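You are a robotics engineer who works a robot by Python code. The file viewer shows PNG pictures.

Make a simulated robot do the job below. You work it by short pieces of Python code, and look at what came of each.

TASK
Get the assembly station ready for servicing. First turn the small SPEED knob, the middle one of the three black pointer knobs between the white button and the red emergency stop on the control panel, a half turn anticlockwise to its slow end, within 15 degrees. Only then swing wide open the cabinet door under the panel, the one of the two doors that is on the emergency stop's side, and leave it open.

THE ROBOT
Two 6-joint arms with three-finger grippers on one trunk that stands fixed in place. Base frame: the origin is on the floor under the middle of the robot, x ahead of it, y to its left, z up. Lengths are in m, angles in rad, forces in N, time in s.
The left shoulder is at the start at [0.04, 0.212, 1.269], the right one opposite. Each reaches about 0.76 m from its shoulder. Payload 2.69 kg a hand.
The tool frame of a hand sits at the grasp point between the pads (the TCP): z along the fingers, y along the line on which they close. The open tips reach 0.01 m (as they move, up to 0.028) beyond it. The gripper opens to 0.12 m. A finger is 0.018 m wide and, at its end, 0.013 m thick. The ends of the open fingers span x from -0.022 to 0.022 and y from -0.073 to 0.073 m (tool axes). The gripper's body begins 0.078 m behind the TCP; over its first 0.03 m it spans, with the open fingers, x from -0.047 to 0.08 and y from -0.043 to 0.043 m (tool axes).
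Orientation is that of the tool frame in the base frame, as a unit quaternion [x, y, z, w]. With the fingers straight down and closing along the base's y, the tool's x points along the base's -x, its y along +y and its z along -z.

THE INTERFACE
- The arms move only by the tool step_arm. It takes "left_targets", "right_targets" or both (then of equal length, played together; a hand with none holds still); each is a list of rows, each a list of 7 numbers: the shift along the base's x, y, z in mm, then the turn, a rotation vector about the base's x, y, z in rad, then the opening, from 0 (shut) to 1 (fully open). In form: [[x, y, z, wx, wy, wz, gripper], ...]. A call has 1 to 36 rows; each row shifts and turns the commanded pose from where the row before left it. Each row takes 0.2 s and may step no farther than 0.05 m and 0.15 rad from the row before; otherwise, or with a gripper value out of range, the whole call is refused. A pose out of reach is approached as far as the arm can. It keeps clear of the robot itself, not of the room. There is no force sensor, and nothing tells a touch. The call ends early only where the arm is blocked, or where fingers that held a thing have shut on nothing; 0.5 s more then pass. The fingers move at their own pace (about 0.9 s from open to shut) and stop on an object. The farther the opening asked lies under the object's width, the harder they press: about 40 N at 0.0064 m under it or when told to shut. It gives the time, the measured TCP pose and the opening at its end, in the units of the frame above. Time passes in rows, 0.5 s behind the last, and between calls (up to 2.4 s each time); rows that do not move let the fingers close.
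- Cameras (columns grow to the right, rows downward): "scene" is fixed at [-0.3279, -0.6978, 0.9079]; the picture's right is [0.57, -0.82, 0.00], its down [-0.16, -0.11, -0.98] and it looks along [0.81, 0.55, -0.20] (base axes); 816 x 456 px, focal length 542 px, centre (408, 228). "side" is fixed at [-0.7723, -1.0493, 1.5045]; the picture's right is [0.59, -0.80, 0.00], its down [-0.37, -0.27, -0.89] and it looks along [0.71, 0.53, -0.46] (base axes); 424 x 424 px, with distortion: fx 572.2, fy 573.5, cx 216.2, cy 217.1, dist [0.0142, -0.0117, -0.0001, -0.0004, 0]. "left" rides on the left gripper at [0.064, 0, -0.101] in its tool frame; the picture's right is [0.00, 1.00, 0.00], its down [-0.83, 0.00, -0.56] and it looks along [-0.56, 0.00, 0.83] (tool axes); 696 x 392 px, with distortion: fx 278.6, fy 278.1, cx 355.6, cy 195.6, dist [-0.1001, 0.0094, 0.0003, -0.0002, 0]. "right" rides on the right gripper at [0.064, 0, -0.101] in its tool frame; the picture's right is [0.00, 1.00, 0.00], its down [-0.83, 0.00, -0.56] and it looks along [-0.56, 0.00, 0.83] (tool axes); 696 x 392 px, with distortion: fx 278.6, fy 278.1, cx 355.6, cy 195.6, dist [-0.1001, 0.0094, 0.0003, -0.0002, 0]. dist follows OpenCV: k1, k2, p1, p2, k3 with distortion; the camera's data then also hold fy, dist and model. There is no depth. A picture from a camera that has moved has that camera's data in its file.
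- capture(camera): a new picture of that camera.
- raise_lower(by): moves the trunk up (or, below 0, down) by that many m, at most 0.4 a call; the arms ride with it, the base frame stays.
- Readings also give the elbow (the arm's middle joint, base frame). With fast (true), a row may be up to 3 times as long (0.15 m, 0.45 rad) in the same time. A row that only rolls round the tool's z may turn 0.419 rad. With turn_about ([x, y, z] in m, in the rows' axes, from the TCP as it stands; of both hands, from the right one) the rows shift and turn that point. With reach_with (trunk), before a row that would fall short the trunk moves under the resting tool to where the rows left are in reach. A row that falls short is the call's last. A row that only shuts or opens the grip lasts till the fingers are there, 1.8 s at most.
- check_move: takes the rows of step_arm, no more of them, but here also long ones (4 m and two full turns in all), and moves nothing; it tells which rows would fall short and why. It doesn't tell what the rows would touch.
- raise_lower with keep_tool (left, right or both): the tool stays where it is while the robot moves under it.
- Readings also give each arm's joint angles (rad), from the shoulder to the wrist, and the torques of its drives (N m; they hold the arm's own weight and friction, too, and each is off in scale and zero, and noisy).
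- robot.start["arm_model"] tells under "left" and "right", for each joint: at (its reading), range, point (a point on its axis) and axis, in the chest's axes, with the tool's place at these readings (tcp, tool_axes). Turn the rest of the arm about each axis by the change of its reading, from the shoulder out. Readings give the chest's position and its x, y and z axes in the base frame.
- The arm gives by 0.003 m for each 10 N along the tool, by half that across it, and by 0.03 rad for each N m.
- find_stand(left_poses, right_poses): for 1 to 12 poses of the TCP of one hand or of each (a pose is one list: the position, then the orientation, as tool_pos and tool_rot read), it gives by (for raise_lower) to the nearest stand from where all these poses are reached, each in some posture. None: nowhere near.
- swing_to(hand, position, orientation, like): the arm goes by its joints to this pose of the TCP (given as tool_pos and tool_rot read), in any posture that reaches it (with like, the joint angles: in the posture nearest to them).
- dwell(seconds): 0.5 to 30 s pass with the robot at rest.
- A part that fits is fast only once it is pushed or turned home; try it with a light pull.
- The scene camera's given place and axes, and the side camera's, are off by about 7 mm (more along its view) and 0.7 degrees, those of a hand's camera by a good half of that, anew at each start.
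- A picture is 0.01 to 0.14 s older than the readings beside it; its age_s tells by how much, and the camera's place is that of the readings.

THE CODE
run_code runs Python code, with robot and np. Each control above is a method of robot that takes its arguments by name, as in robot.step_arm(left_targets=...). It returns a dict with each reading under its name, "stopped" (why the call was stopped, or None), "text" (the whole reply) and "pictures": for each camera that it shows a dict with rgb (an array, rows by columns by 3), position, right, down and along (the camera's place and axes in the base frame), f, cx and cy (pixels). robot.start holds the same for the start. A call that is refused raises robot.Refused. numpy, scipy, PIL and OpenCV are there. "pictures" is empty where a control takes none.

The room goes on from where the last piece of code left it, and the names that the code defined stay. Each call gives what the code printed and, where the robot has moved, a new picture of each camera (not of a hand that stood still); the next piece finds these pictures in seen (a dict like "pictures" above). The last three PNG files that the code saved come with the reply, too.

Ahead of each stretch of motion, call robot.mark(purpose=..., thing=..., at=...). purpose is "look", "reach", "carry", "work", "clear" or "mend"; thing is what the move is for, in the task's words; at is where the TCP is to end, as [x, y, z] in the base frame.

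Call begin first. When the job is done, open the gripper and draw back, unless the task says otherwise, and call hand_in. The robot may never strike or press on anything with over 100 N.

Request:
begin()

```text
The code runs in /workdir/runs/start0.
clock: 0.0
left_tool_pos: [0.5511, 0.2117, 0.9825]
left_tool_rot: [0.0, 1.0, 0.0, 0.0]
left_finger_gap: 0.12
left_joint angles: [1.108, 0.0, 0.0, 0.745, 0.0, -1.854, 0.0]
left_joint torques: [16.17, 0.36, -0.64, 6.22, -0.17, -0.02, 0.12]
left_elbow: [0.3154, 0.2117, 1.1652]
right_tool_pos: [0.2565, -0.3713, 0.9721]
right_tool_rot: [0.0, 1.0, 0.0, -0.001]
right_finger_gap: 0.12
right_joint angles: [-0.241, 1.429, 0.0, 2.267, 1.309, -1.475, 0.693]
right_joint torques: [5.23, 9.01, 0.19, 0.79, 0.08, -0.03, -0.04]
right_elbow: [0.0561, -0.5029, 1.2244]
trunk travel left (down, up): [-0.396, 0.101]
chest position: [0.0003, -0.0001, 1.2699]
chest axes: [[1.0, -0.0002, -0.0002], [0.0002, 1.0, 0.0001], [0.0002, -0.0001, 1.0]]
at 0 s; pictures: scene, right, left, side
```

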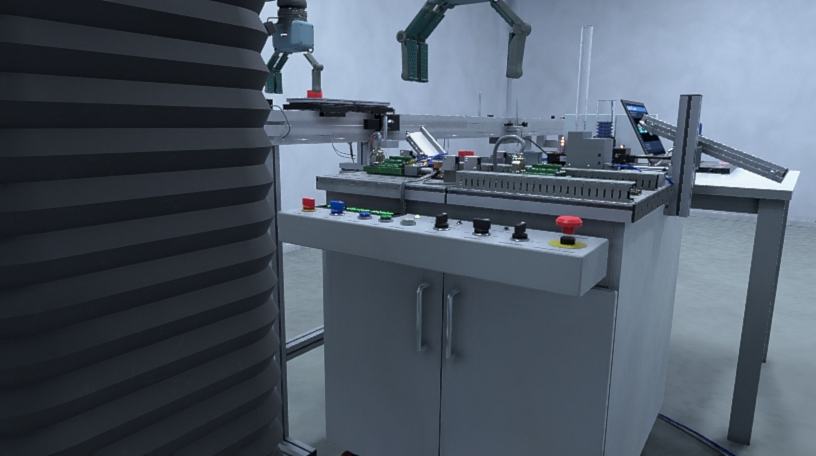

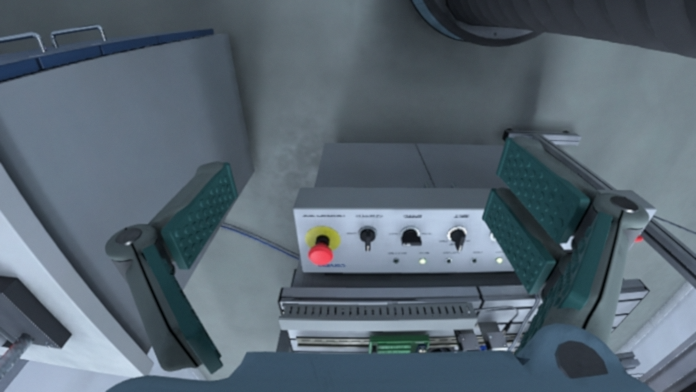

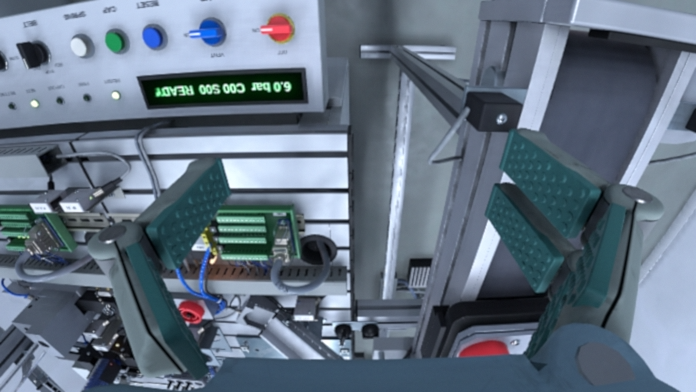

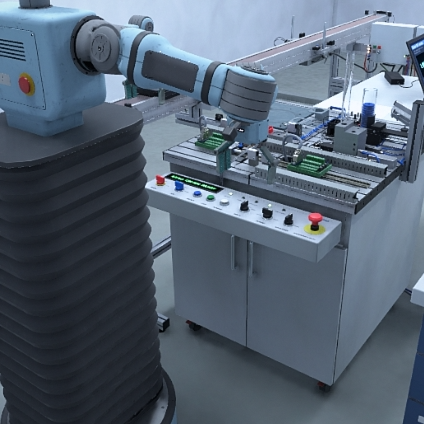

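```python
import cv2, json
from PIL import Image
S=robot.start
print(S.keys())
for k,p in S['pictures'].items():
    print(k,{a:(b if a!='rgb' else b.shape) for a,b in p.items()})
print(S['arm_model'])
def crop(p,box,s,name,rot=False):
    im=Image.fromarray(p['rgb']).crop(box); im=im.resize((im.width*s,im.height*s),Image.BICUBIC)
    if rot: im=im.rotate(180)
    im.save(name)
P=S['pictures']
crop(P['scene'],(400,190,640,380),5,'a.png')
crop(P['right'],(285,180,525,290),5,'b.png',True)
crop(P['side'],(130,160,400,410),4,'c.png')
```

```text
dict_keys(['stopped', 'text', 'clock', 'left_tool_pos', 'left_tool_rot', 'left_finger_gap', 'left_joint angles', 'left_joint torques', 'left_elbow', 'right_tool_pos', 'right_tool_rot', 'right_finger_gap', 'right_joint angles', 'right_joint torques', 'right_elbow', 'trunk travel left (down, up)', 'chest position', 'chest axes', 'pictures', 'arm_model'])
scene {'position': array([-0.3279, -0.6978,  0.9079]), 'right': array([ 0.5657, -0.8246,  0.    ]), 'down': array([-0.1632, -0.112 , -0.9802]), 'along': array([ 0.8083,  0.5545, -0.1979]), 'f': 542.0, 'cx': 408.0, 'cy': 228.0, 'age_s': 0.095, 'rgb': (456, 816, 3)}
right {'position': array([ 0.1922, -0.3717,  1.0738]), 'right': array([-0.0031,  1.    ,  0.    ]), 'down': array([0.832 , 0.0026, 0.5548]), 'along': array([ 0.5548,  0.0018, -0.832 ]), 'f': 278.6, 'cx': 355.6, 'cy': 195.6, 'fy': 278.1, 'dist': array([-0.1001,  0.0094,  0.0003, -0.0002,  0.    ]), 'model': 'radial', 'age_s': 0.053, 'rgb': (392, 696, 3)}
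left {'position': array([0.4879, 0.2125, 1.084 ]), 'right': array([ 5.e-03,  1.e+00, -2.e-04]), 'down': array([ 0.8314, -0.004 ,  0.5556]), 'along': array([ 0.5556, -0.0029, -0.8314]), 'f': 278.6, 'cx': 355.6, 'cy': 195.6, 'fy': 278.1, 'dist': array([-0.1001,  0.0094,  0.0003, -0.0002,  0.    ]), 'model': 'radial', 'age_s': 0.027, 'rgb': (392, 696, 3)}
side {'position': array([-0.7723, -1.0493,  1.5045]), 'right': array([ 0.5934, -0.8049,  0.    ]), 'down': array([-0.3702, -0.273 , -0.8879]), 'along': array([ 0.7147,  0.5269, -0.46  ]), 'f': 572.2, 'cx': 216.2, 'cy': 217.1, 'fy': 573.5, 'dist': array([ 0.0142, -0.0117, -0.0001, -0.0004,  0.    ]), 'model': 'radial', 'age_s': 0.075, 'rgb': (424, 424, 3)}
{'left': {'at': [1.10811, 0.00017, 0.0, 0.74595, 0.00017, -1.85406, 0.00052], 'range': [[-1.15192, 2.96706], [-0.40143, 2.56563], [0.0, 0.0], [0.03491, 2.51327], [-2.86234, 2.86234], [-2.00713, 2.00713], [-3.00197, 3.00197]], 'point': [[0.0398, 0.1476, 0.0001], [0.0398, 0.2122, 0.0001], [0.1185, 0.2122, -0.0392], [0.3145, 0.2123, -0.1059], [0.3956, 0.2123, -0.1111], [0.5516, 0.2123, -0.0657], [0.5516, 0.2123, -0.1207]], 'axis': [[0.0, -1.0, 0.0001], [0.4461, 0.0001, 0.895], [0.0, 0.0, 0.0], [0.0001, -1.0, 0.0001], [-0.9601, -0.0001, -0.2797], [0.0, -1.0, 0.0003], [-0.0003, 0.0003, 1.0]], 'slides': [False, False, False, False, False, False, False], 'tcp': [0.5516, 0.2122, -0.2861], 'tool_axes': [[-1.0, -0.0005, -0.0003], [-0.0005, 1.0, -0.0003], [0.0003, -0.0003, -1.0]]}, 'right': {'at': [-0.24138, 1.43012, 0.0, 2.26701, 1.30917, -1.4748, 0.69202], 'range': [[-1.15192, 2.96706], [-0.40143, 2.56563], [0.0, 0.0], [0.03491, 2.51327], [-2.86234, 2.86234], [-2.00713, 2.00713], [-3.00197, 3.00197]], 'point': [[0.0398, -0.1472, 0.0001], [0.0398, -0.2119, 0.0001], [0.0368, -0.299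, -0.0118], [0.0569, -0.5021, -0.0464], [0.132, -0.4746, -0.0608], [0.2565, -0.3715, -0.0764], [0.2565, -0.3715, -0.1314]], 'axis': [[0.0, -1.0, 0.0001], [-0.9711, 0.0, 0.2388], [0.0, 0.0, 0.0], [0.2365, -0.1401, 0.9615], [0.7665, 0.635, -0.096], [0.6379, -0.7701, -0.0001], [-0.0001, 0.0, -1.0]], 'slides': [False, False, False, False, False, False, False], 'tcp': [0.2565, -0.3715, -0.2968], 'tool_axes': [[-1.0, 0.0002, 0.0001], [0.0002, 1.0, 0.0], [-0.0001, 0.0, -1.0]]}}
at 0 s; pictures: a.png, b.png, c.png
```

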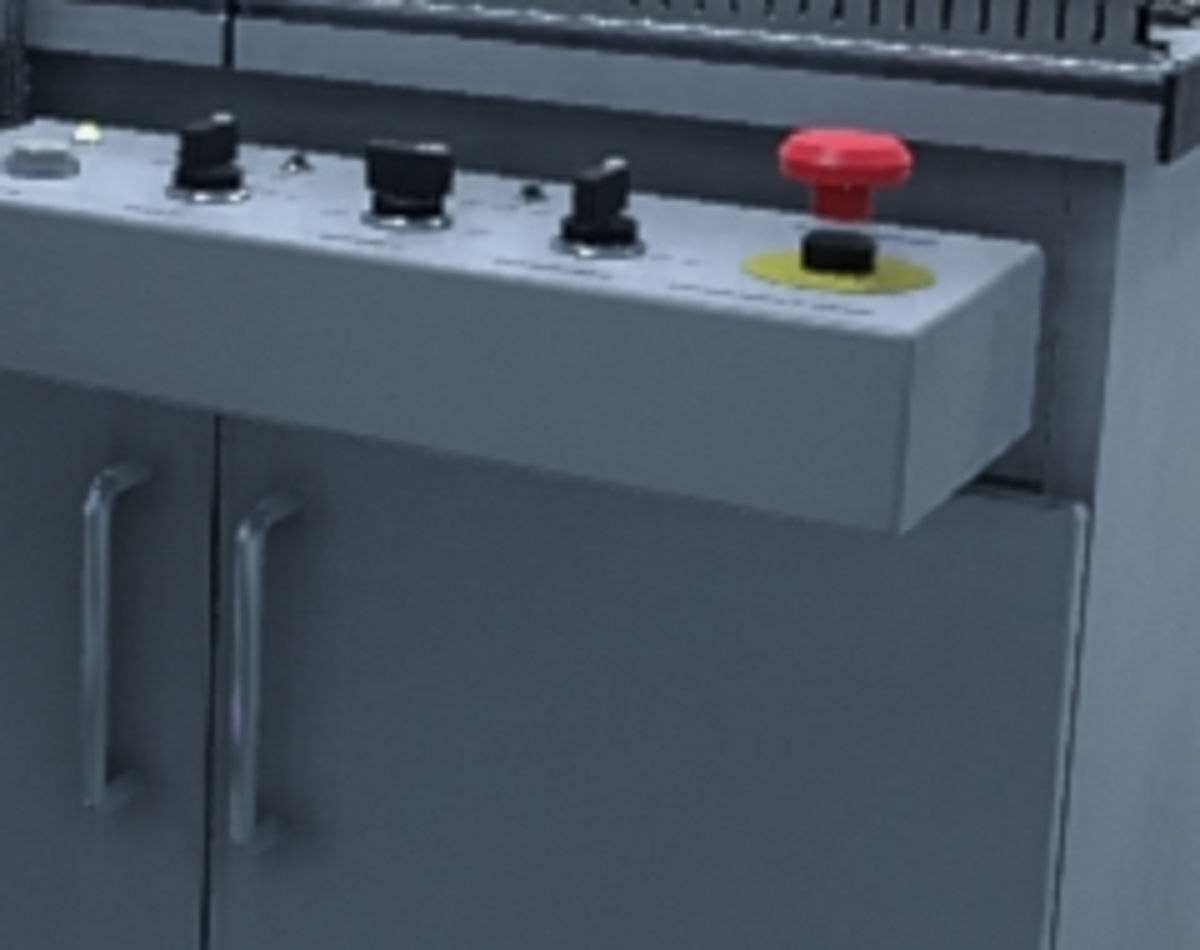

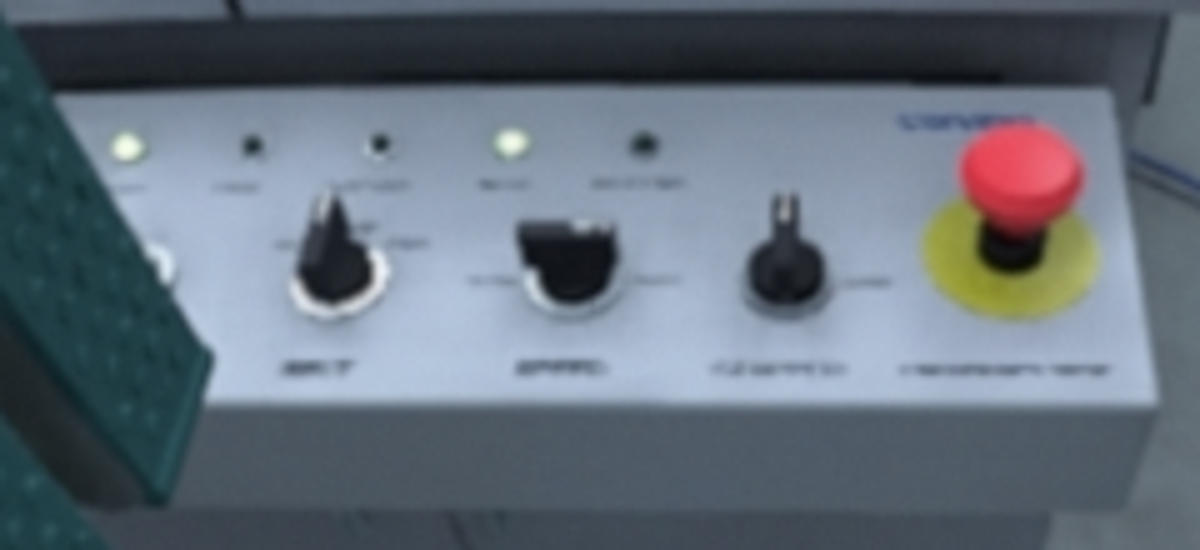

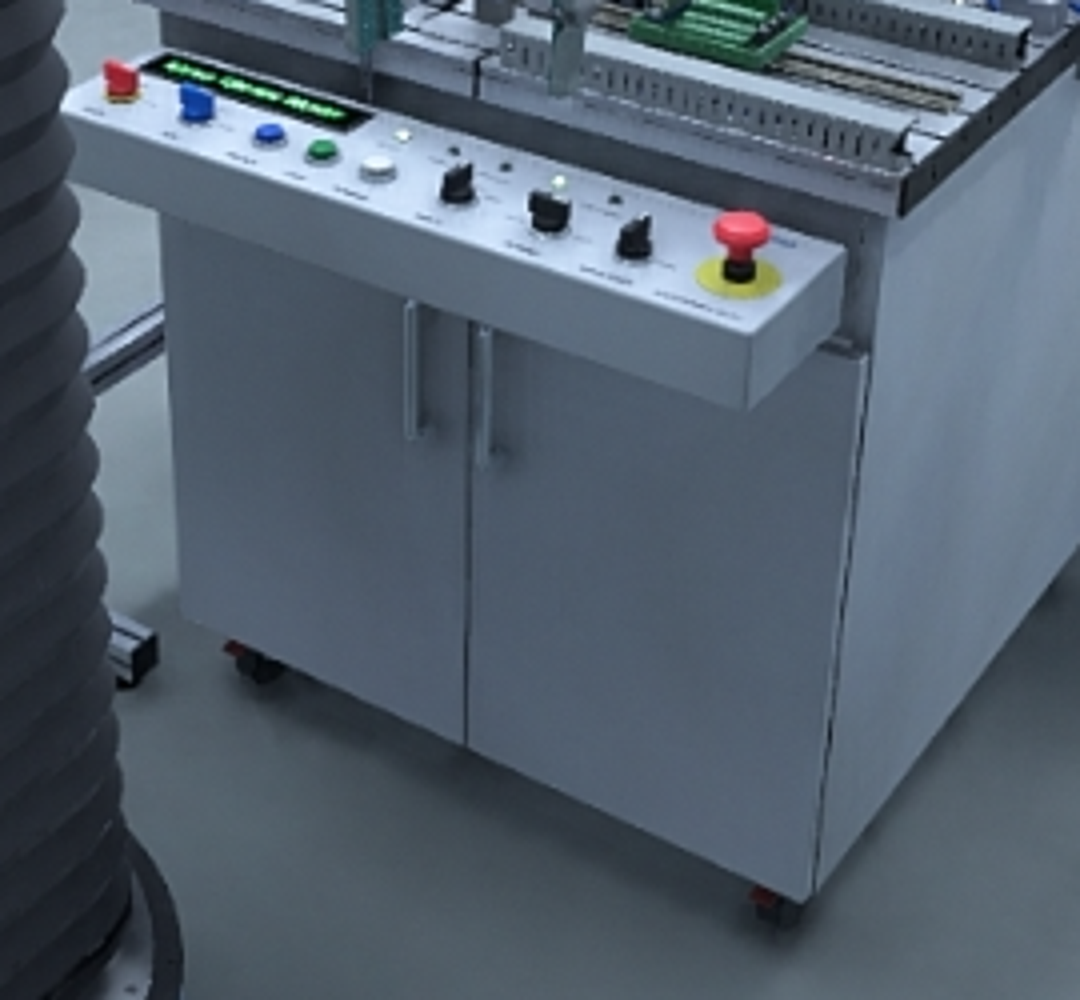

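```python
from scipy.spatial.transform import Rotation as R
from scipy.optimize import least_squares
def Kd(p):
    return np.array([[p['f'],0,p['cx']],[0,p.get('fy',p['f']),p['cy']],[0,0,1.]]), np.array(p.get('dist',np.zeros(5)),float)
def ray(p,uv):
    K,d=Kd(p)
    n=cv2.undistortPointsIter(np.array([[uv]],float),K,d,None,None,(3,100,1e-9))[0,0]
    v=n[0]*p['right']+n[1]*p['down']+p['along']
    return np.array(p['position']),v/np.linalg.norm(v)
def proj(p,X):
    K,d=Kd(p); X=np.atleast_2d(X)-p['position']
    c=np.stack([X@p['right'],X@p['down'],X@p['along']],1)
    return cv2.projectPoints(c,np.zeros(3),np.zeros(3),K,d)[0][:,0]
def tri(obs):
    A=np.zeros((3,3));b=np.zeros(3)
    for p,uv in obs:
        o,v=ray(p,uv);M=np.eye(3)-np.outer(v,v);A+=M;b+=M@o
    X=np.linalg.solve(A,b)
    return X,[np.round(proj(p,X)[0]-uv,1) for p,uv in obs]
def hit(p,uv,ax,val):
    o,v=ray(p,uv);return o+v*(val-o[ax])/v[ax]
sc=lambda x,y:(P['scene'],np.array([400+(x+.5)/5-.5,190+(y+.5)/5-.5]))
ri=lambda x,y:(P['right'],np.array([285+(1200-x-.5)/5-.5,180+(550-y-.5)/5-.5]))
si=lambda x,y:(P['side'],np.array([130+(x+.5)/4-.5,160+(y+.5)/4-.5]))
F={'estop':[sc(846,138),ri(1022,162),si(742,220)],
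'pFRT':[sc(910,337),ri(1158,403),si(750,333)],
'pFRB':[sc(902,532),ri(1125,510),si(747,410)],
'pBRT':[sc(1040,245),ri(1112,88),si(845,245)],
'speedtop':[sc(410,146),ri(567,228),si(550,197)],
'speedbase':[sc(408,218),ri(572,280),si(549,226)],
'k3base':[sc(598,245),ri(787,283),si(633,253)],
'k1base':[sc(208,193),ri(340,283),si(457,198)],
'k3tip':[sc(616,161),ri(786,205),si(645,219)],
'led1':[sc(88,132),ri(127,147),si(403,134)],
'led5':[sc(532,190),ri(645,144),si(615,199)],
'hRtop':[sc(250,525),si(485,330)],
'hRbot':[sc(241,838),si(483,466)],
'hLtop':[sc(97,495),si(411,303)],
'hLbot':[sc(95,803),si(411,436)],
'doorTR':[sc(1082,507),si(862,358)],
}
for k,o in F.items():
    X,e=tri(o);print(k,np.round(X,4),e)
crop(P['left'],(0,0,360,150),4,'a.png',True)
crop(P['scene'],(260,150,700,456),3,'b.png')
crop(P['right'],(0,0,696,392),2,'c.png',True)
```

```text
estop [ 0.531  -0.4266  0.7603] [array([ 1.9, -5.2]), array([1.1, 4.9]), array([-1.7,  5.5])]
pFRT [ 0.4644 -0.4709  0.716 ] [array([ 2.4, -6.5]), array([1. , 3.9]), array([-1.9,  5.4])]
pFRB [ 0.4628 -0.4723  0.6559] [array([ 2. , -6.3]), array([-0.4,  4.3]), array([-2.7,  5.4])]
pBRT [ 0.6159 -0.47    0.7168] [array([ 2.7, -6. ]), array([2. , 3.5]), array([-1.4,  5.7])]
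speedtop [ 0.517  -0.278   0.7425] [array([ 1.7, -3.8]), array([0.8, 4.3]), array([-1.7,  4.4])]
speedbase [ 0.5177 -0.2769  0.7171] [array([ 1.3, -4.1]), array([-0. ,  4.6]), array([-2. ,  4.6])]
k3base [ 0.5149 -0.3502  0.718 ] [array([ 1.8, -4.8]), array([0.6, 4.4]), array([-1.9,  5. ])]
k1base [ 0.517  -0.1953  0.7167] [array([ 1.3, -3.9]), array([-0.1,  4.4]), array([-2. ,  4.4])]
k3tip [ 0.5275 -0.3506  0.7427] [array([ 2.1, -3.6]), array([0.4, 4.4]), array([-2.1,  4.3])]
led1 [ 0.5869 -0.0959  0.7176] [array([ 1.1, -2.7]), array([-0.1,  4.1]), array([-2. ,  3.7])]
led5 [ 0.5844 -0.2948  0.7176] [array([ 1.8, -3.7]), array([0.9, 4.2]), array([-1.7,  4.5])]
hRtop [ 0.666  -0.1317  0.5274] [array([1.8, 0.4]), array([-1.1, -0.3])]
hRbot [ 0.7124 -0.1038  0.3543] [array([2. , 0.5]), array([-1.3, -0.4])]
hLtop [ 0.6664 -0.0525  0.527 ] [array([2.3, 0.2]), array([-1.5, -0.2])]
hLbot [ 0.7262 -0.0132  0.3445] [array([2.2, 0.3]), array([-1.5, -0.2])]
doorTR [ 0.7129 -0.4608  0.5878] [array([-2.2, -1.6]), array([1.2, 1.1])]
at 0 s; pictures: a.png, b.png, c.png
```

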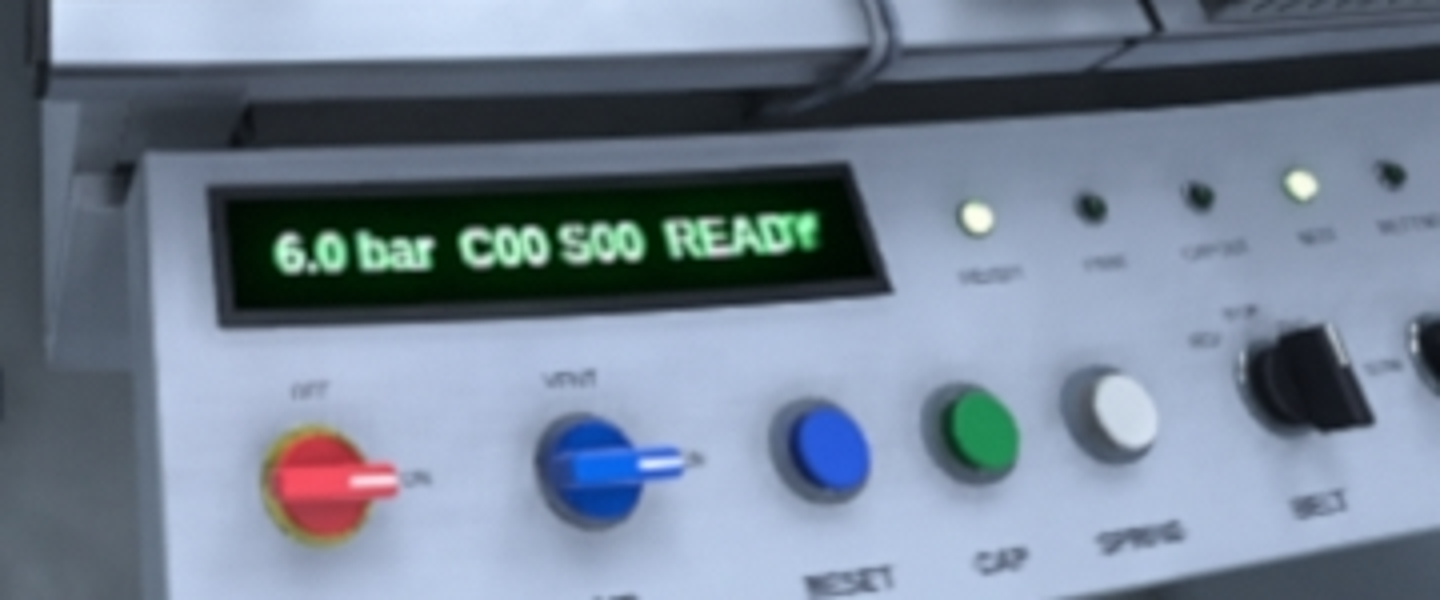

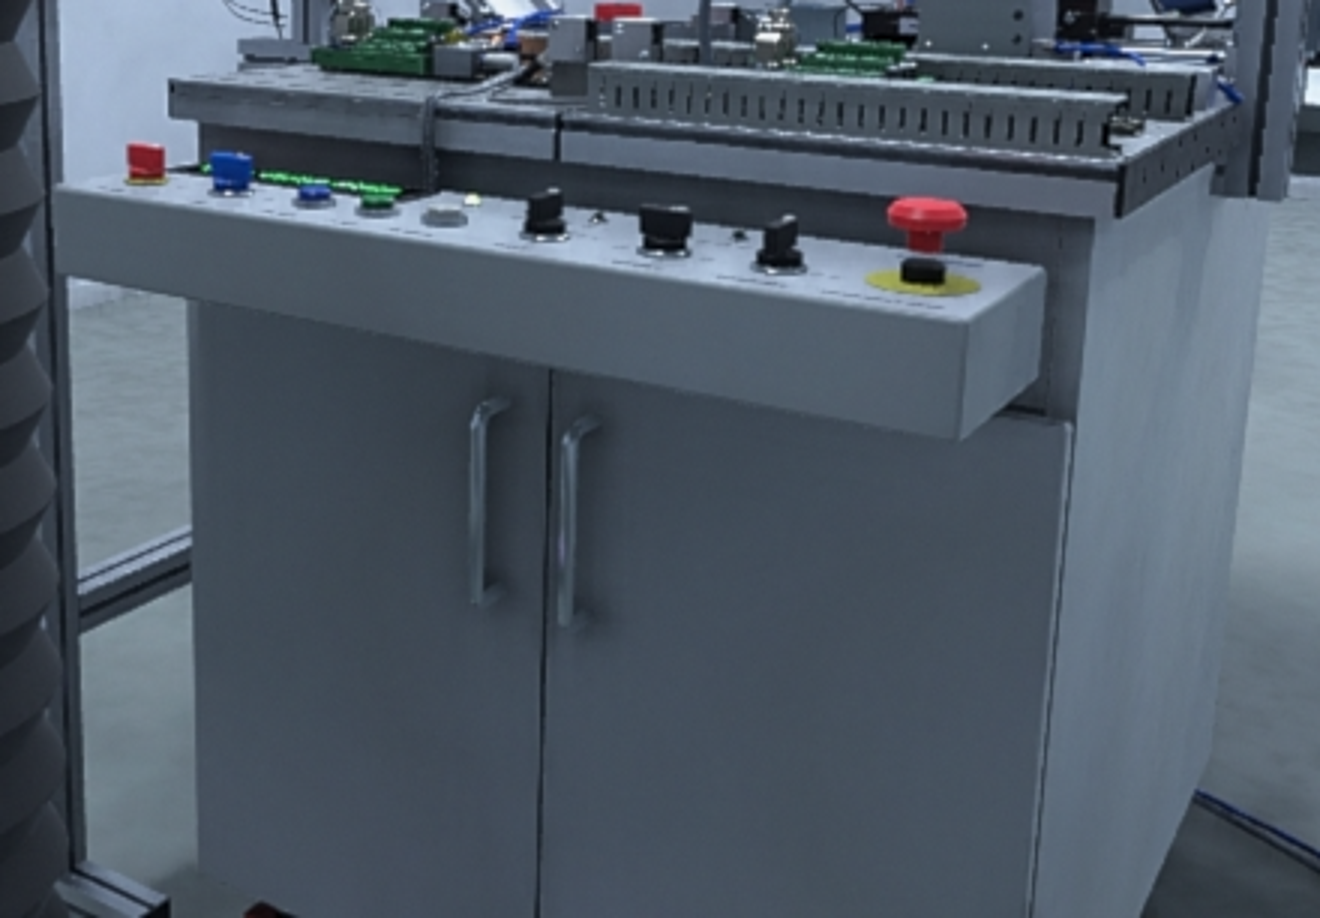

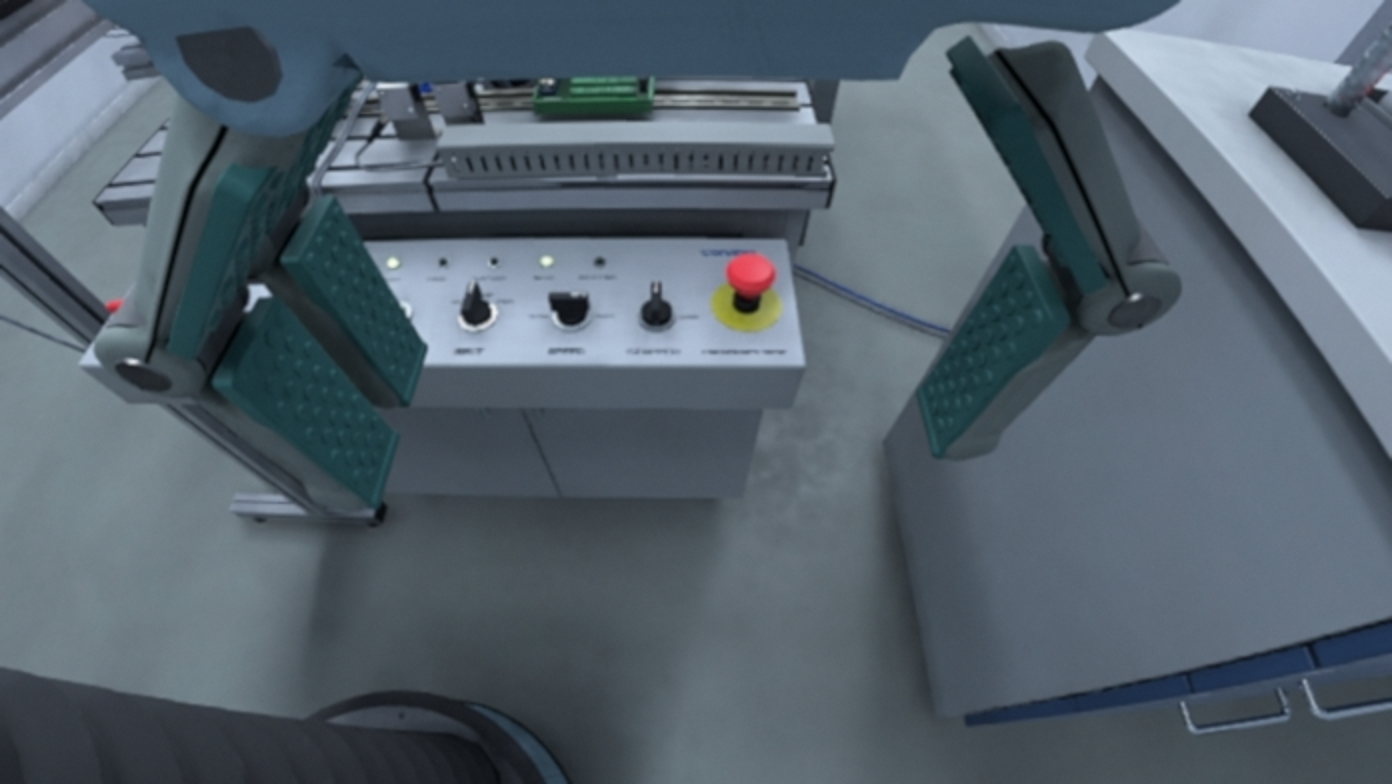

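```python
le=lambda x,y:(P['left'],np.array([(1440-x-.5)/4-.5,(600-y-.5)/4-.5]))
sc3=lambda x,y:(P['scene'],np.array([260+(x+.5)/3-.5,150+(y+.5)/3-.5]))
ri2=lambda x,y:(P['right'],np.array([(1392-x-.5)/2-.5,(784-y-.5)/2-.5]))
for k in P: P[k]['name']=k
# points as named coordinates in the station's frame (yaw about z)
G=[
(('pf','pr','pt'),[sc(910,337),ri(1158,403),si(750,333)]),
(('pf','pr','pb'),[sc(902,532),ri(1125,510),si(747,410)]),
(('pk','pr','pt'),[sc(1040,245),ri(1112,88),si(845,245)]),
(('pk','pl','pt'),[le(146,155),si(165,48)]),
(('pf','pl','pt'),[sc3(55,188),ri2(82,360)]),
(('lx','l1','lz'),[sc(88,132),ri(127,147),si(403,134),le(976,217)]),
(('lx','l2','lz'),[ri(252,146),si(454,150),le(1091,207)]),
(('lx','l3','lz'),[sc(297,162),ri(378,145),si(505,167),le(1199,196)]),
(('lx','l4','lz'),[ri(511,143),si(559,182),le(1300,185)]),
(('lx','l5','lz'),[sc(532,190),ri(645,144),si(615,199),le(1391,175)]),
(('kx','k2','kt'),[sc(410,146),ri(567,228),si(550,197)]),
(('kx','k2','kb'),[sc(408,218),ri(572,280),si(549,226)]),
(('kx','k3','kb'),[sc(598,245),ri(787,283),si(633,253)]),
(('kx','k1','kb'),[sc(208,193),ri(340,283),si(457,198),le(1283,385)]),
(('kx','wy','wz'),[sc3(444,210),si(377,165),le(1124,411)]),
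(('kx','gy','wz'),[sc3(378,198),si(322,148),le(980,430)]),
(('kx','by','wz'),[sc3(314,188),si(269,131),le(829,447)]),
(('hx','hR','ht'),[sc(250,525),si(485,330)]),
(('hx','hR','hb'),[sc(241,838),si(483,466)]),
(('hx','hL','ht'),[sc(97,495),si(411,303)]),
(('hx','hL','hb'),[sc(95,803),si(411,436)]),
(('dx','dr','dt'),[sc(1078,507),si(860,358)]),
(('dx','dr','db'),[si(808,901),ri2(742,497)]),
(('dx','dm','db'),[si(465,746),ri2(561,496)]),
]
def adj(p,c):
    B=np.stack([p['right'],p['down'],p['along']],1)
    q=dict(p);q['position']=p['position']+B@c[:3]
    B=B@R.from_rotvec(c[3:]).as_matrix()
    q['right'],q['down'],q['along']=B.T
    return q
cams=['scene','side','right','left']
sig={'scene':[.005,.005,.01]+[.009]*3,'side':[.005,.005,.01]+[.009]*3,'right':[.003,.003,.004]+[.005]*3,'left':[.003,.003,.004]+[.005]*3}
def BA(G,verbose=True):
    names=sorted({n for g in G for n in g[0]});x0=np.zeros(len(names))
    for g in G:
        if len(g[1])>1:
            X,_=tri(g[1])
            for n,v in zip(g[0],X): x0[names.index(n)]=v
    C0=np.array([.52,-.28,0])
    def res(x):
        C={k:x[6*i:6*i+6] for i,k in enumerate(cams)};yaw=x[24];V=dict(zip(names,x[25:]))
        r=[C[k]/sig[k] for k in cams]
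        Rz=R.from_rotvec([0,0,yaw])
        for n,obs in G:
            X=Rz.apply(np.array([V[a] for a in n])-C0)+C0
            for p,uv in obs: r.append((proj(adj(p,C[p['name']]),X)[0]-uv)/.6)
        return np.concatenate(r)
    s=least_squares(res,np.r_[np.zeros(25),x0],loss='soft_l1',f_scale=2.,x_scale=.01)
    sd=np.sqrt(np.diag(np.linalg.inv(s.jac.T@s.jac)))
    C={k:s.x[6*i:6*i+6] for i,k in enumerate(cams)};V=dict(zip(names,s.x[25:]))
    if verbose:
        print('rms',np.sqrt(np.mean(s.fun[24:]**2))*.6,'max',abs(s.fun[24:]).max()*.6,'yaw',s.x[24],sd[24])
        for k in C: print(k,np.round(C[k],4))
        print({n:(round(float(V[n]),4),round(float(e),4)) for n,e in zip(names,sd[25:])})
    return C,V,s.x[24]
C,V,yaw=BA(G)
```

```text
rms 0.3523897470840903 max 1.0856426813096505 yaw -0.002227312907114996 0.003600317058311542
scene [-0.0042 -0.0078 -0.0001  0.002   0.003  -0.0065]
side [-0.0008  0.      0.0007 -0.0075 -0.0062  0.0168]
right [-0.0025 -0.0009  0.0012  0.0004  0.0034 -0.005 ]
left [ 0.0006  0.0001  0.0027 -0.0023  0.0033  0.0029]
{'by': (-0.0235, 0.0025), 'db': (0.1017, 0.0078), 'dm': (-0.1468, 0.0041), 'dr': (-0.4876, 0.0034), 'dt': (0.632, 0.0041), 'dx': (0.6018, 0.0053), 'gy': (-0.0756, 0.0025), 'hL': (-0.1151, 0.0051), 'hR': (-0.1866, 0.0047), 'hb': (0.4454, 0.0063), 'ht': (0.5775, 0.0052), 'hx': (0.5611, 0.0074), 'k1': (-0.2029, 0.0025), 'k2': (-0.2825, 0.0025), 'k3': (-0.3526, 0.0027), 'kb': (0.7246, 0.0035), 'kt': (0.7496, 0.0034), 'kx': (0.4981, 0.003), 'l1': (-0.1069, 0.0025), 'l2': (-0.1547, 0.0025), 'l3': (-0.2025, 0.0025), 'l4': (-0.2511, 0.0026), 'l5': (-0.2992, 0.0026), 'lx': (0.5629, 0.0032), 'lz': (0.7255, 0.0035), 'pb': (0.6599, 0.0037), 'pf': (0.452, 0.0029), 'pk': (0.597, 0.0034), 'pl': (0.1714, 0.0029), 'pr': (-0.4704, 0.0029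), 'pt': (0.7213, 0.0036), 'wy': (-0.1289, 0.0026), 'wz': (0.7326, 0.0035)}
at 0 s; pictures: none, as the robot has not moved
```

```python
AM=S['arm_model']
def fk(h,q,cz=1.27,pts=False):
    m=AM[h];Rm=np.eye(3);t=np.zeros(3);out=[]
    for i in range(7):
        p=np.array(m['point'][i]);a=np.array(m['axis'][i])
        out.append(Rm@p+t+[0,0,cz])
        if np.linalg.norm(a)<.5: continue
        Ri=R.from_rotvec(a/np.linalg.norm(a)*(q[i]-m['at'][i])).as_matrix()
        t=t+Rm@(p-Ri@p);Rm=Rm@Ri
    X=Rm@np.array(m['tcp'])+t+[0,0,cz];O=R.from_matrix(Rm@np.array(m['tool_axes']).T)
    return (X,O,out) if pts else (X,O)
idx=[0,1,3,4,5,6]
def ik(h,X,O,cz,q0):
    rg=np.array(AM[h]['range'])[idx]
    def full(x): q=np.zeros(7);q[idx]=x;return q
    def r(x):
        a,b=fk(h,full(x),cz);return np.r_[a-X,.3*(b*O.inv()).as_rotvec()]
    s=least_squares(r,np.clip(np.array(q0)[idx],rg[:,0]+1e-4,rg[:,1]-1e-4),bounds=(rg[:,0],rg[:,1]))
    return full(s.x),np.linalg.norm(s.fun)
np.set_printoptions(precision=4,suppress=True,linewidth=160)
Dn=R.from_quat([0,1,0,0]);Rz=lambda d:R.from_euler('z',d,degrees=True);Ry=lambda d:R.from_euler('y',d,degrees=True)
q0=np.array(S['right_joint angles'])
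for cz in [1.27,1.2,1.15,1.1,1.0,.9]:
    for z in [.76,.84,.92]:
        q,e=ik('right',np.array([.498,-.2825,z]),Rz(-90)*Dn,cz,q0);print(cz,z,q,round(e,4))
A={k:adj(P[k],C[k]) for k in cams}
# drawer cabinet on the right
for uv in [(885,442),(938,715)]: print('drawer floor',hit(A['right'],ri2(*uv)[1],2,0))
print('drawer top corner',tri([(A['right'],ri2(1105,32)[1]),(A['side'],np.array([411,290.]))]))
for uv in [(400,692),(520,730),(565,780)]: print('base',hit(A['right'],ri2(*uv)[1],2,0.2))
crop(P['scene'],(240,0,560,130),4,'a.png')
crop(P['side'],(0,0,424,424),3,'b.png')
crop(P['left'],(0,0,696,392),2,'c.png',True)
```

```text
1.27 0.76 [ 0.9078  0.1295  0.      0.2096  0.0883 -1.1058  1.4302] 0.0101
1.27 0.84 [ 0.7614  0.1495  0.      0.839   0.1083 -1.6061  1.4711] 0.0
1.27 0.92 [ 0.7904  0.1675  0.      1.116   0.1249 -1.9113  1.4931] 0.0
1.2 0.76 [ 0.7676  0.1469  0.      0.7854  0.1057 -1.5589  1.4671] 0.0
1.2 0.84 [ 0.7812  0.1656  0.      1.0916  0.1232 -1.8779  1.4911] 0.0
1.2 0.92 [ 0.9455  0.1724  0.      1.0547  0.1154 -2.0071  1.4792] 0.0221
1.15 0.76 [ 0.762   0.1591  0.      1.0033  0.1174 -1.7707  1.4838] 0.0
1.15 0.84 [ 0.8512  0.1732  0.      1.1524  0.1272 -2.0071  1.4941] 0.0057
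1.15 0.92 [ 1.157   0.1648  0.      0.8114  0.0758 -2.0071  1.4494] 0.0427
1.1 0.76 [ 0.8008  0.1693  0.      1.1382  0.1265 -1.9438  1.495 ] 0.0
1.1 0.84 [ 1.0223  0.17    0.      0.9688  0.102  -2.0071  1.4675] 0.0316
1.1 0.92 [ 1.3977  0.157   0.      0.5323  0.0301 -2.0071  1.4268] 0.0519
1.0 0.76 [ 1.1101  0.1666  0.      0.8668  0.085  -2.0071  1.4553] 0.0394
1.0 0.84 [ 1.4883  0.1547  0.      0.4329  0.0141 -2.0071  1.4215] 0.0524
1.0 0.92 [-0.4726  2.5656  0.      1.5939  2.7613 -0.9231  1.4753] 0.1168
0.9 0.76 [ 1.5737  0.1526  0.      0.3432 -0.0003 -2.0071  1.4181] 0.0515
0.9 0.84 [-0.4386  2.5656  0.      1.5738  2.7689 -0.9702  1.4705] 0.1206
0.9 0.92 [-0.3241  2.5656  0.      1.4714  2.8054 -1.153   1.4421] 0.1405
drawer floor [ 0.7757 -0.8233  0.    ]
drawer floor [ 0.2323 -0.8238  0.    ]
drawer top corner (array([ 0.5096, -0.6972,  0.8055]), [array([  -0.2, -105.4]), array([  1.9, -60.3])])
base [0.2464 0.0302 0.2   ]
base [ 0.2062 -0.1531  0.2   ]
base [ 0.1469 -0.2217  0.2   ]
at 0 s; pictures: a.png, b.png, c.png
```

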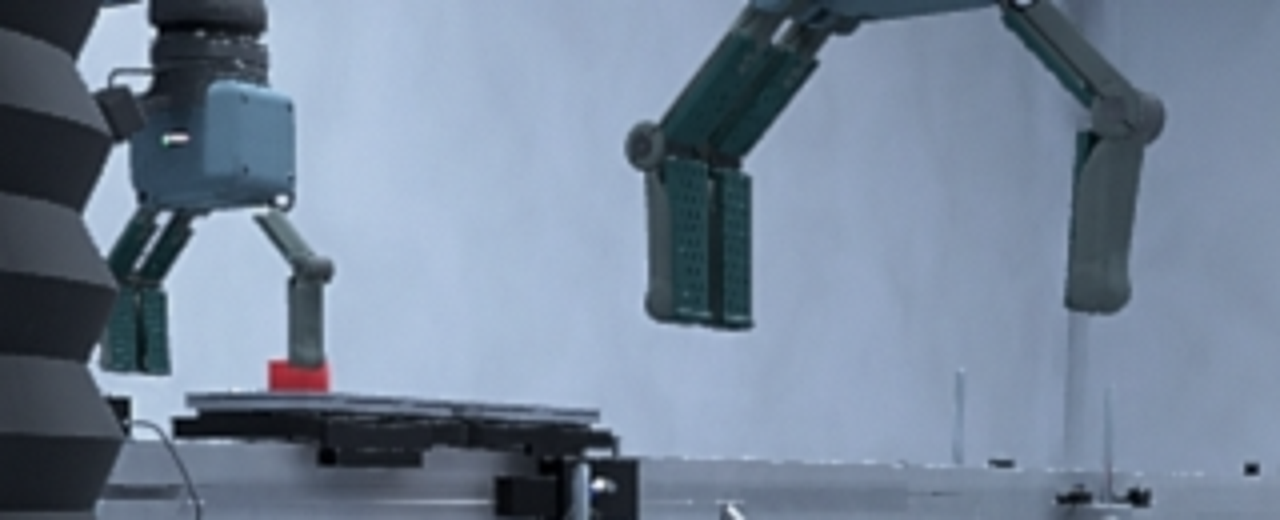

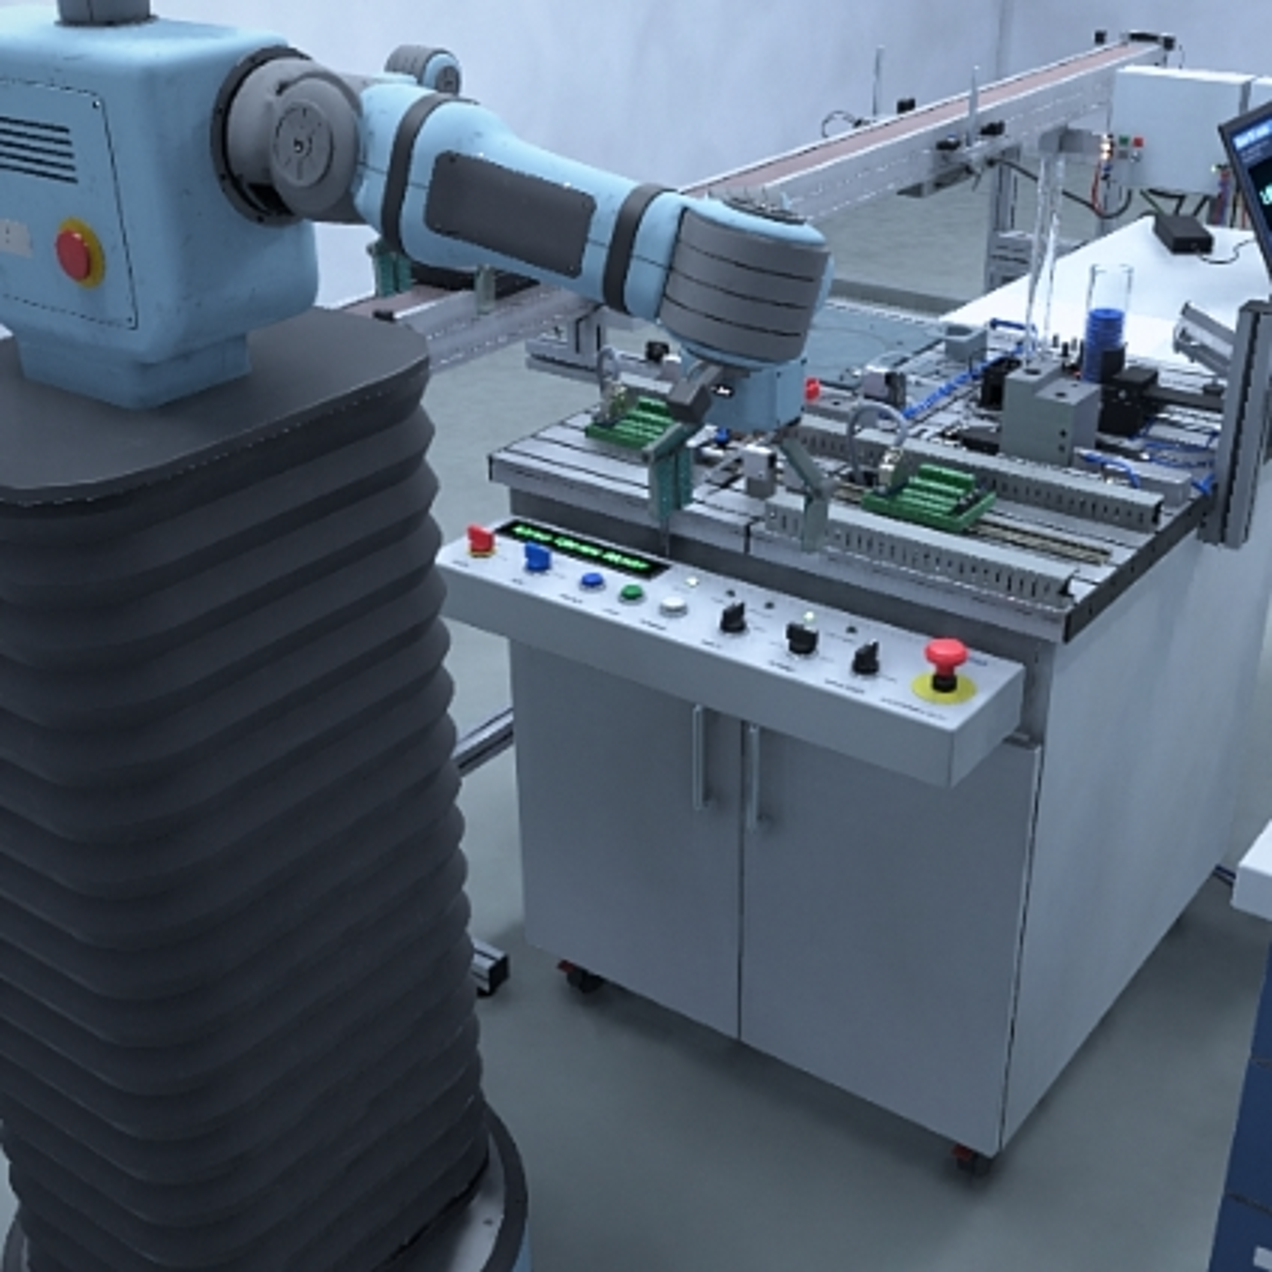

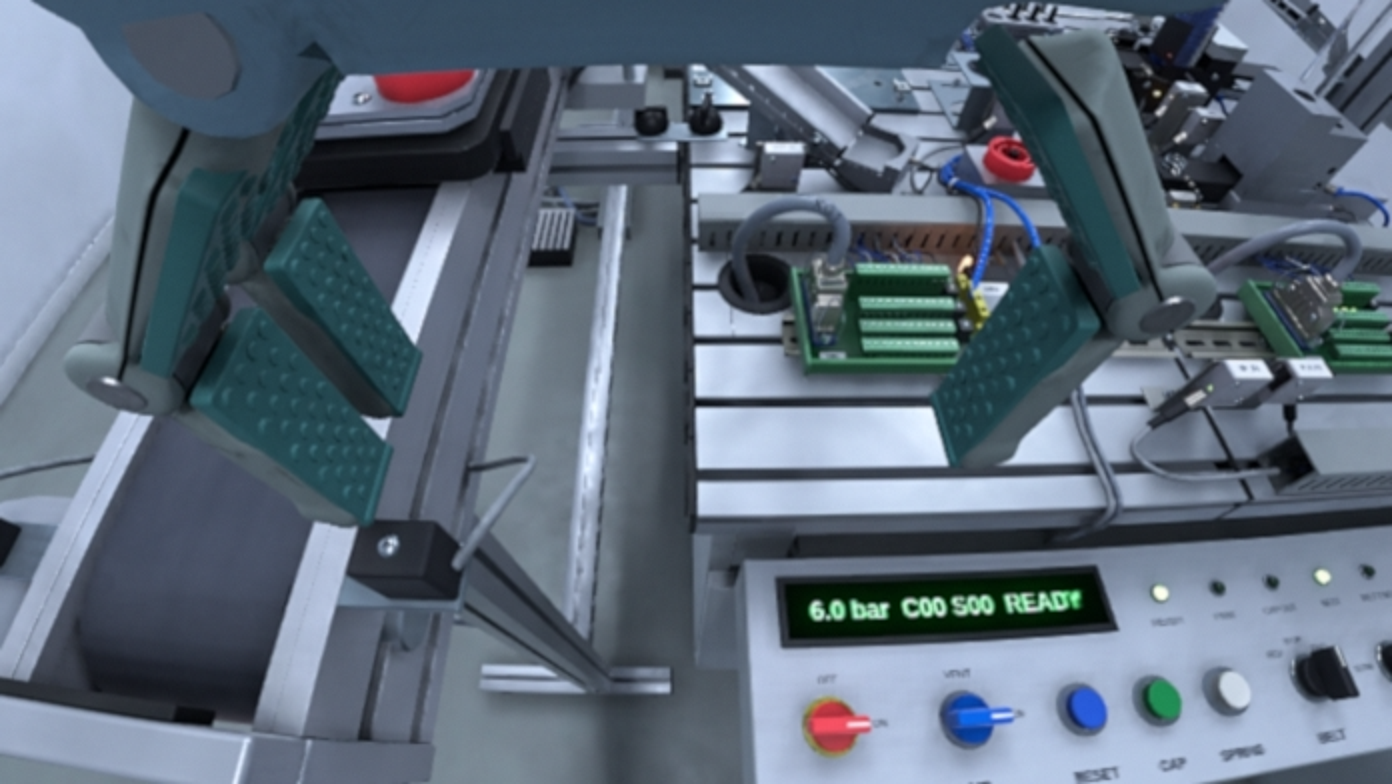

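```python
st=S
def pose(h,s=None):
    s=s or st;return np.array(s[h+'_tool_pos']),R.from_quat(s[h+'_tool_rot'])
def ease(n,a=.3):
    t=(np.arange(n)+.5)/n;v=np.minimum(1,np.minimum(t,1-t)/a);return np.cumsum(v)/v.sum()
def rows_from(p0,o0,poses):
    out=[]
    for p,o,g in poses:
        out.append([*map(float,(p-p0)*1000),*map(float,(o*o0.inv()).as_rotvec()),float(np.clip(g,0,1))]);p0,o0=p,o
    return out
def line(p0,o0,g0,p1,o1,g1,n):
    w=(o1*o0.inv()).as_rotvec()
    return [(p0+(np.array(p1)-p0)*s,R.from_rotvec(w*s)*o0,g0+(g1-g0)*s) for s in ease(n)]
def trace(h,poses,cz,q):
    for p,o,g in poses:
        q,e=ik(h,p,o,cz,q);pts=fk(h,q,cz,True)[2];print(np.round(p,3),np.round(q,2),round(e,4),'elb',np.round(pts[3],3),'wr',np.round(pts[5],3))
    return q
def show(s):
    for k,v in s.items():
        if k not in('pictures','text','arm_model'): print(k,v)
pr,orr=pose('right');pl,ol=pose('left')
n=14
PR=line(pr,orr,1,[.498,-.2825,.90],Rz(-90)*Dn,.3,n)
PL=line(pl,ol,1,[.29,.36,.98],Dn,1,n)
trace('right',PR,1.27,S['right_joint angles']);print();trace('left',PL,1.27,S['left_joint angles'])
print(robot.check_move(left_targets=rows_from(pl,ol,PL),right_targets=rows_from(pr,orr,PR))['text'])
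for uv in [(480,3),(480,22),(575,25),(690,45),(470,90)]: print(uv,hit(A['left'],np.array(uv,float),2,.92))
```

```text
[ 0.259 -0.37   0.971] [-0.17  1.32  0.    2.26  1.27 -1.6   0.68] 0.0 elb [ 0.055 -0.496  1.194] wr [ 0.26  -0.37   1.192]
[ 0.268 -0.367  0.969] [-0.06  1.17  0.    2.23  1.21 -1.76  0.69] 0.0 elb [ 0.06  -0.481  1.153] wr [ 0.269 -0.367  1.189]
[ 0.283 -0.362  0.964] [ 0.05  0.99  0.    2.18  1.11 -1.93  0.71] 0.0 elb [ 0.075 -0.458  1.112] wr [ 0.283 -0.362  1.185]
[ 0.303 -0.354  0.958] [ 0.12  0.87  0.    2.12  1.01 -2.01  0.77] 0.0061 elb [ 0.09  -0.437  1.087] wr [ 0.298 -0.359  1.177]
[ 0.328 -0.345  0.951] [ 0.16  0.79  0.    2.05  0.93 -2.01  0.85] 0.0185 elb [ 0.101 -0.42   1.071] wr [ 0.313 -0.36   1.166]
[ 0.353 -0.336  0.943] [ 0.22  0.69  0.    1.95  0.81 -2.01  0.91] 0.0282 elb [ 0.117 -0.398  1.055] wr [ 0.332 -0.358  1.153]
[ 0.377 -0.327  0.936] [ 0.3   0.56  0.    1.82  0.66 -2.01  0.96] 0.0332 elb [ 0.14  -0.368  1.042] wr [ 0.359 -0.35   1.139]
[ 0.402 -0.318  0.929] [ 0.42  0.42  0.    1.66  0.47 -2.01  1.  ] 0.0308 elb [ 0.173 -0.332  1.037] wr [ 0.395 -0.335  1.128]
[ 0.426 -0.309  0.921] [ 0.53  0.32  0.    1.5   0.32 -2.01  1.09] 0.0204 elb [ 0.204 -0.303  1.043] wr [ 0.429 -0.317  1.127]
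[ 0.451 -0.3    0.914] [ 0.61  0.25  0.    1.39  0.23 -2.01  1.22] 0.0046 elb [ 0.226 -0.284  1.054] wr [ 0.453 -0.301  1.131]
[ 0.472 -0.292  0.908] [ 0.68  0.21  0.    1.27  0.17 -1.96  1.33] 0.0 elb [ 0.241 -0.272  1.064] wr [ 0.472 -0.292  1.128]
[ 0.486 -0.287  0.904] [ 0.73  0.18  0.    1.16  0.14 -1.9   1.42] 0.0 elb [ 0.252 -0.265  1.073] wr [ 0.486 -0.287  1.124]
[ 0.495 -0.284  0.901] [ 0.76  0.17  0.    1.09  0.13 -1.86  1.47] 0.0 elb [ 0.259 -0.261  1.08 ] wr [ 0.495 -0.284  1.121]
[ 0.498 -0.282  0.9  ] [ 0.77  0.16  0.    1.06  0.12 -1.84  1.49] 0.0 elb [ 0.262 -0.26   1.083] wr [ 0.498 -0.282  1.12 ]

[0.548 0.213 0.982] [ 1.08  0.    0.    0.79  0.   -1.88 -0.  ] 0.0 elb [0.312 0.213 1.157] wr [0.548 0.214 1.203]
[0.538 0.219 0.982] [ 1.03  0.01  0.    0.91  0.01 -1.94 -0.01] 0.0 elb [0.305 0.217 1.143] wr [0.538 0.219 1.203]
[0.523 0.228 0.982] [ 0.96  0.04  0.    1.04  0.02 -2.01 -0.02] 0.002 elb [0.296 0.223 1.126] wr [0.524 0.228 1.202]
[0.5   0.24  0.982] [ 0.92  0.07  0.    1.08  0.05 -2.01 -0.04] 0.0204 elb [0.29  0.233 1.116] wr [0.518 0.242 1.192]
[0.474 0.256 0.982] [ 0.86  0.12  0.    1.16  0.09 -2.01 -0.05] 0.0412 elb [0.278 0.247 1.1  ] wr [0.505 0.261 1.178]
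[0.447 0.271 0.982] [ 0.75  0.19  0.    1.3   0.18 -2.01 -0.05] 0.0594 elb [0.256 0.267 1.077] wr [0.48  0.284 1.163]
[0.421 0.286 0.981] [ 0.52  0.36  0.    1.61  0.44 -2.01  0.05] 0.0711 elb [0.201 0.315 1.046] wr [0.417 0.322 1.152]
[0.394 0.301 0.981] [ 0.33  0.62  0.    1.91  0.8  -2.01  0.27] 0.0662 elb [0.144 0.382 1.053] wr [0.352 0.351 1.171]
[0.367 0.316 0.981] [ 0.26  0.75  0.    2.02  0.94 -2.01  0.38] 0.0528 elb [0.121 0.412 1.07 ] wr [0.326 0.358 1.184]
[0.341 0.331 0.98 ] [ 0.21  0.84  0.    2.09  1.03 -2.01  0.46] 0.0362 elb [0.107 0.431 1.085] wr [0.31  0.36  1.192]
[0.319 0.344 0.98 ] [ 0.17  0.91  0.    2.14  1.08 -2.01  0.5 ] 0.021 elb [0.098 0.443 1.097] wr [0.3   0.361 1.197]
[0.303 0.353 0.98 ] [ 0.15  0.95  0.    2.16  1.11 -2.01  0.53] 0.0096 elb [0.092 0.45  1.104] wr [0.294 0.361 1.199]
[0.293 0.358 0.98 ] [ 0.13  0.97  0.    2.18  1.13 -2.01  0.55] 0.0025 elb [0.089 0.453 1.109] wr [0.291 0.36  1.2  ]
[0.29 0.36 0.98] [ 0.13  0.97  0.    2.18  1.13 -2.01  0.55] 0.0002 elb [0.088 0.455 1.11 ] wr [0.29 0.36 1.2 ]
left hand would fall short: row 4, 5, 6, 7, 8, 9, 10, 11, 12, 13, 14 (row 4: joint 5 at its end (1 is at the shoulder); short by 0.027 m and 0.0 rad; another posture of the arm reaches the last pose; with reach_with the robot looks for a place from which the rows are in reach)
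right hand would fall short: row 4, 5, 6, 7, 8, 9, 10, 11, 12, 13, 14 (row 4: joint 5 at its end (1 is at the shoulder); short by 0.008 m and 0.035 rad; another posture of the arm reaches the last pose; with reach_with the robot looks for a place from which the rows are in reach)
(480, 3) [0.4816 0.2766 0.92  ]
(480, 22) [0.4904 0.2782 0.92  ]
(575, 25) [0.4879 0.3324 0.92  ]
(690, 45) [0.4894 0.4169 0.92  ]
(470, 90) [0.5256 0.2792 0.92  ]
at 0 s; pictures: scene, side
```

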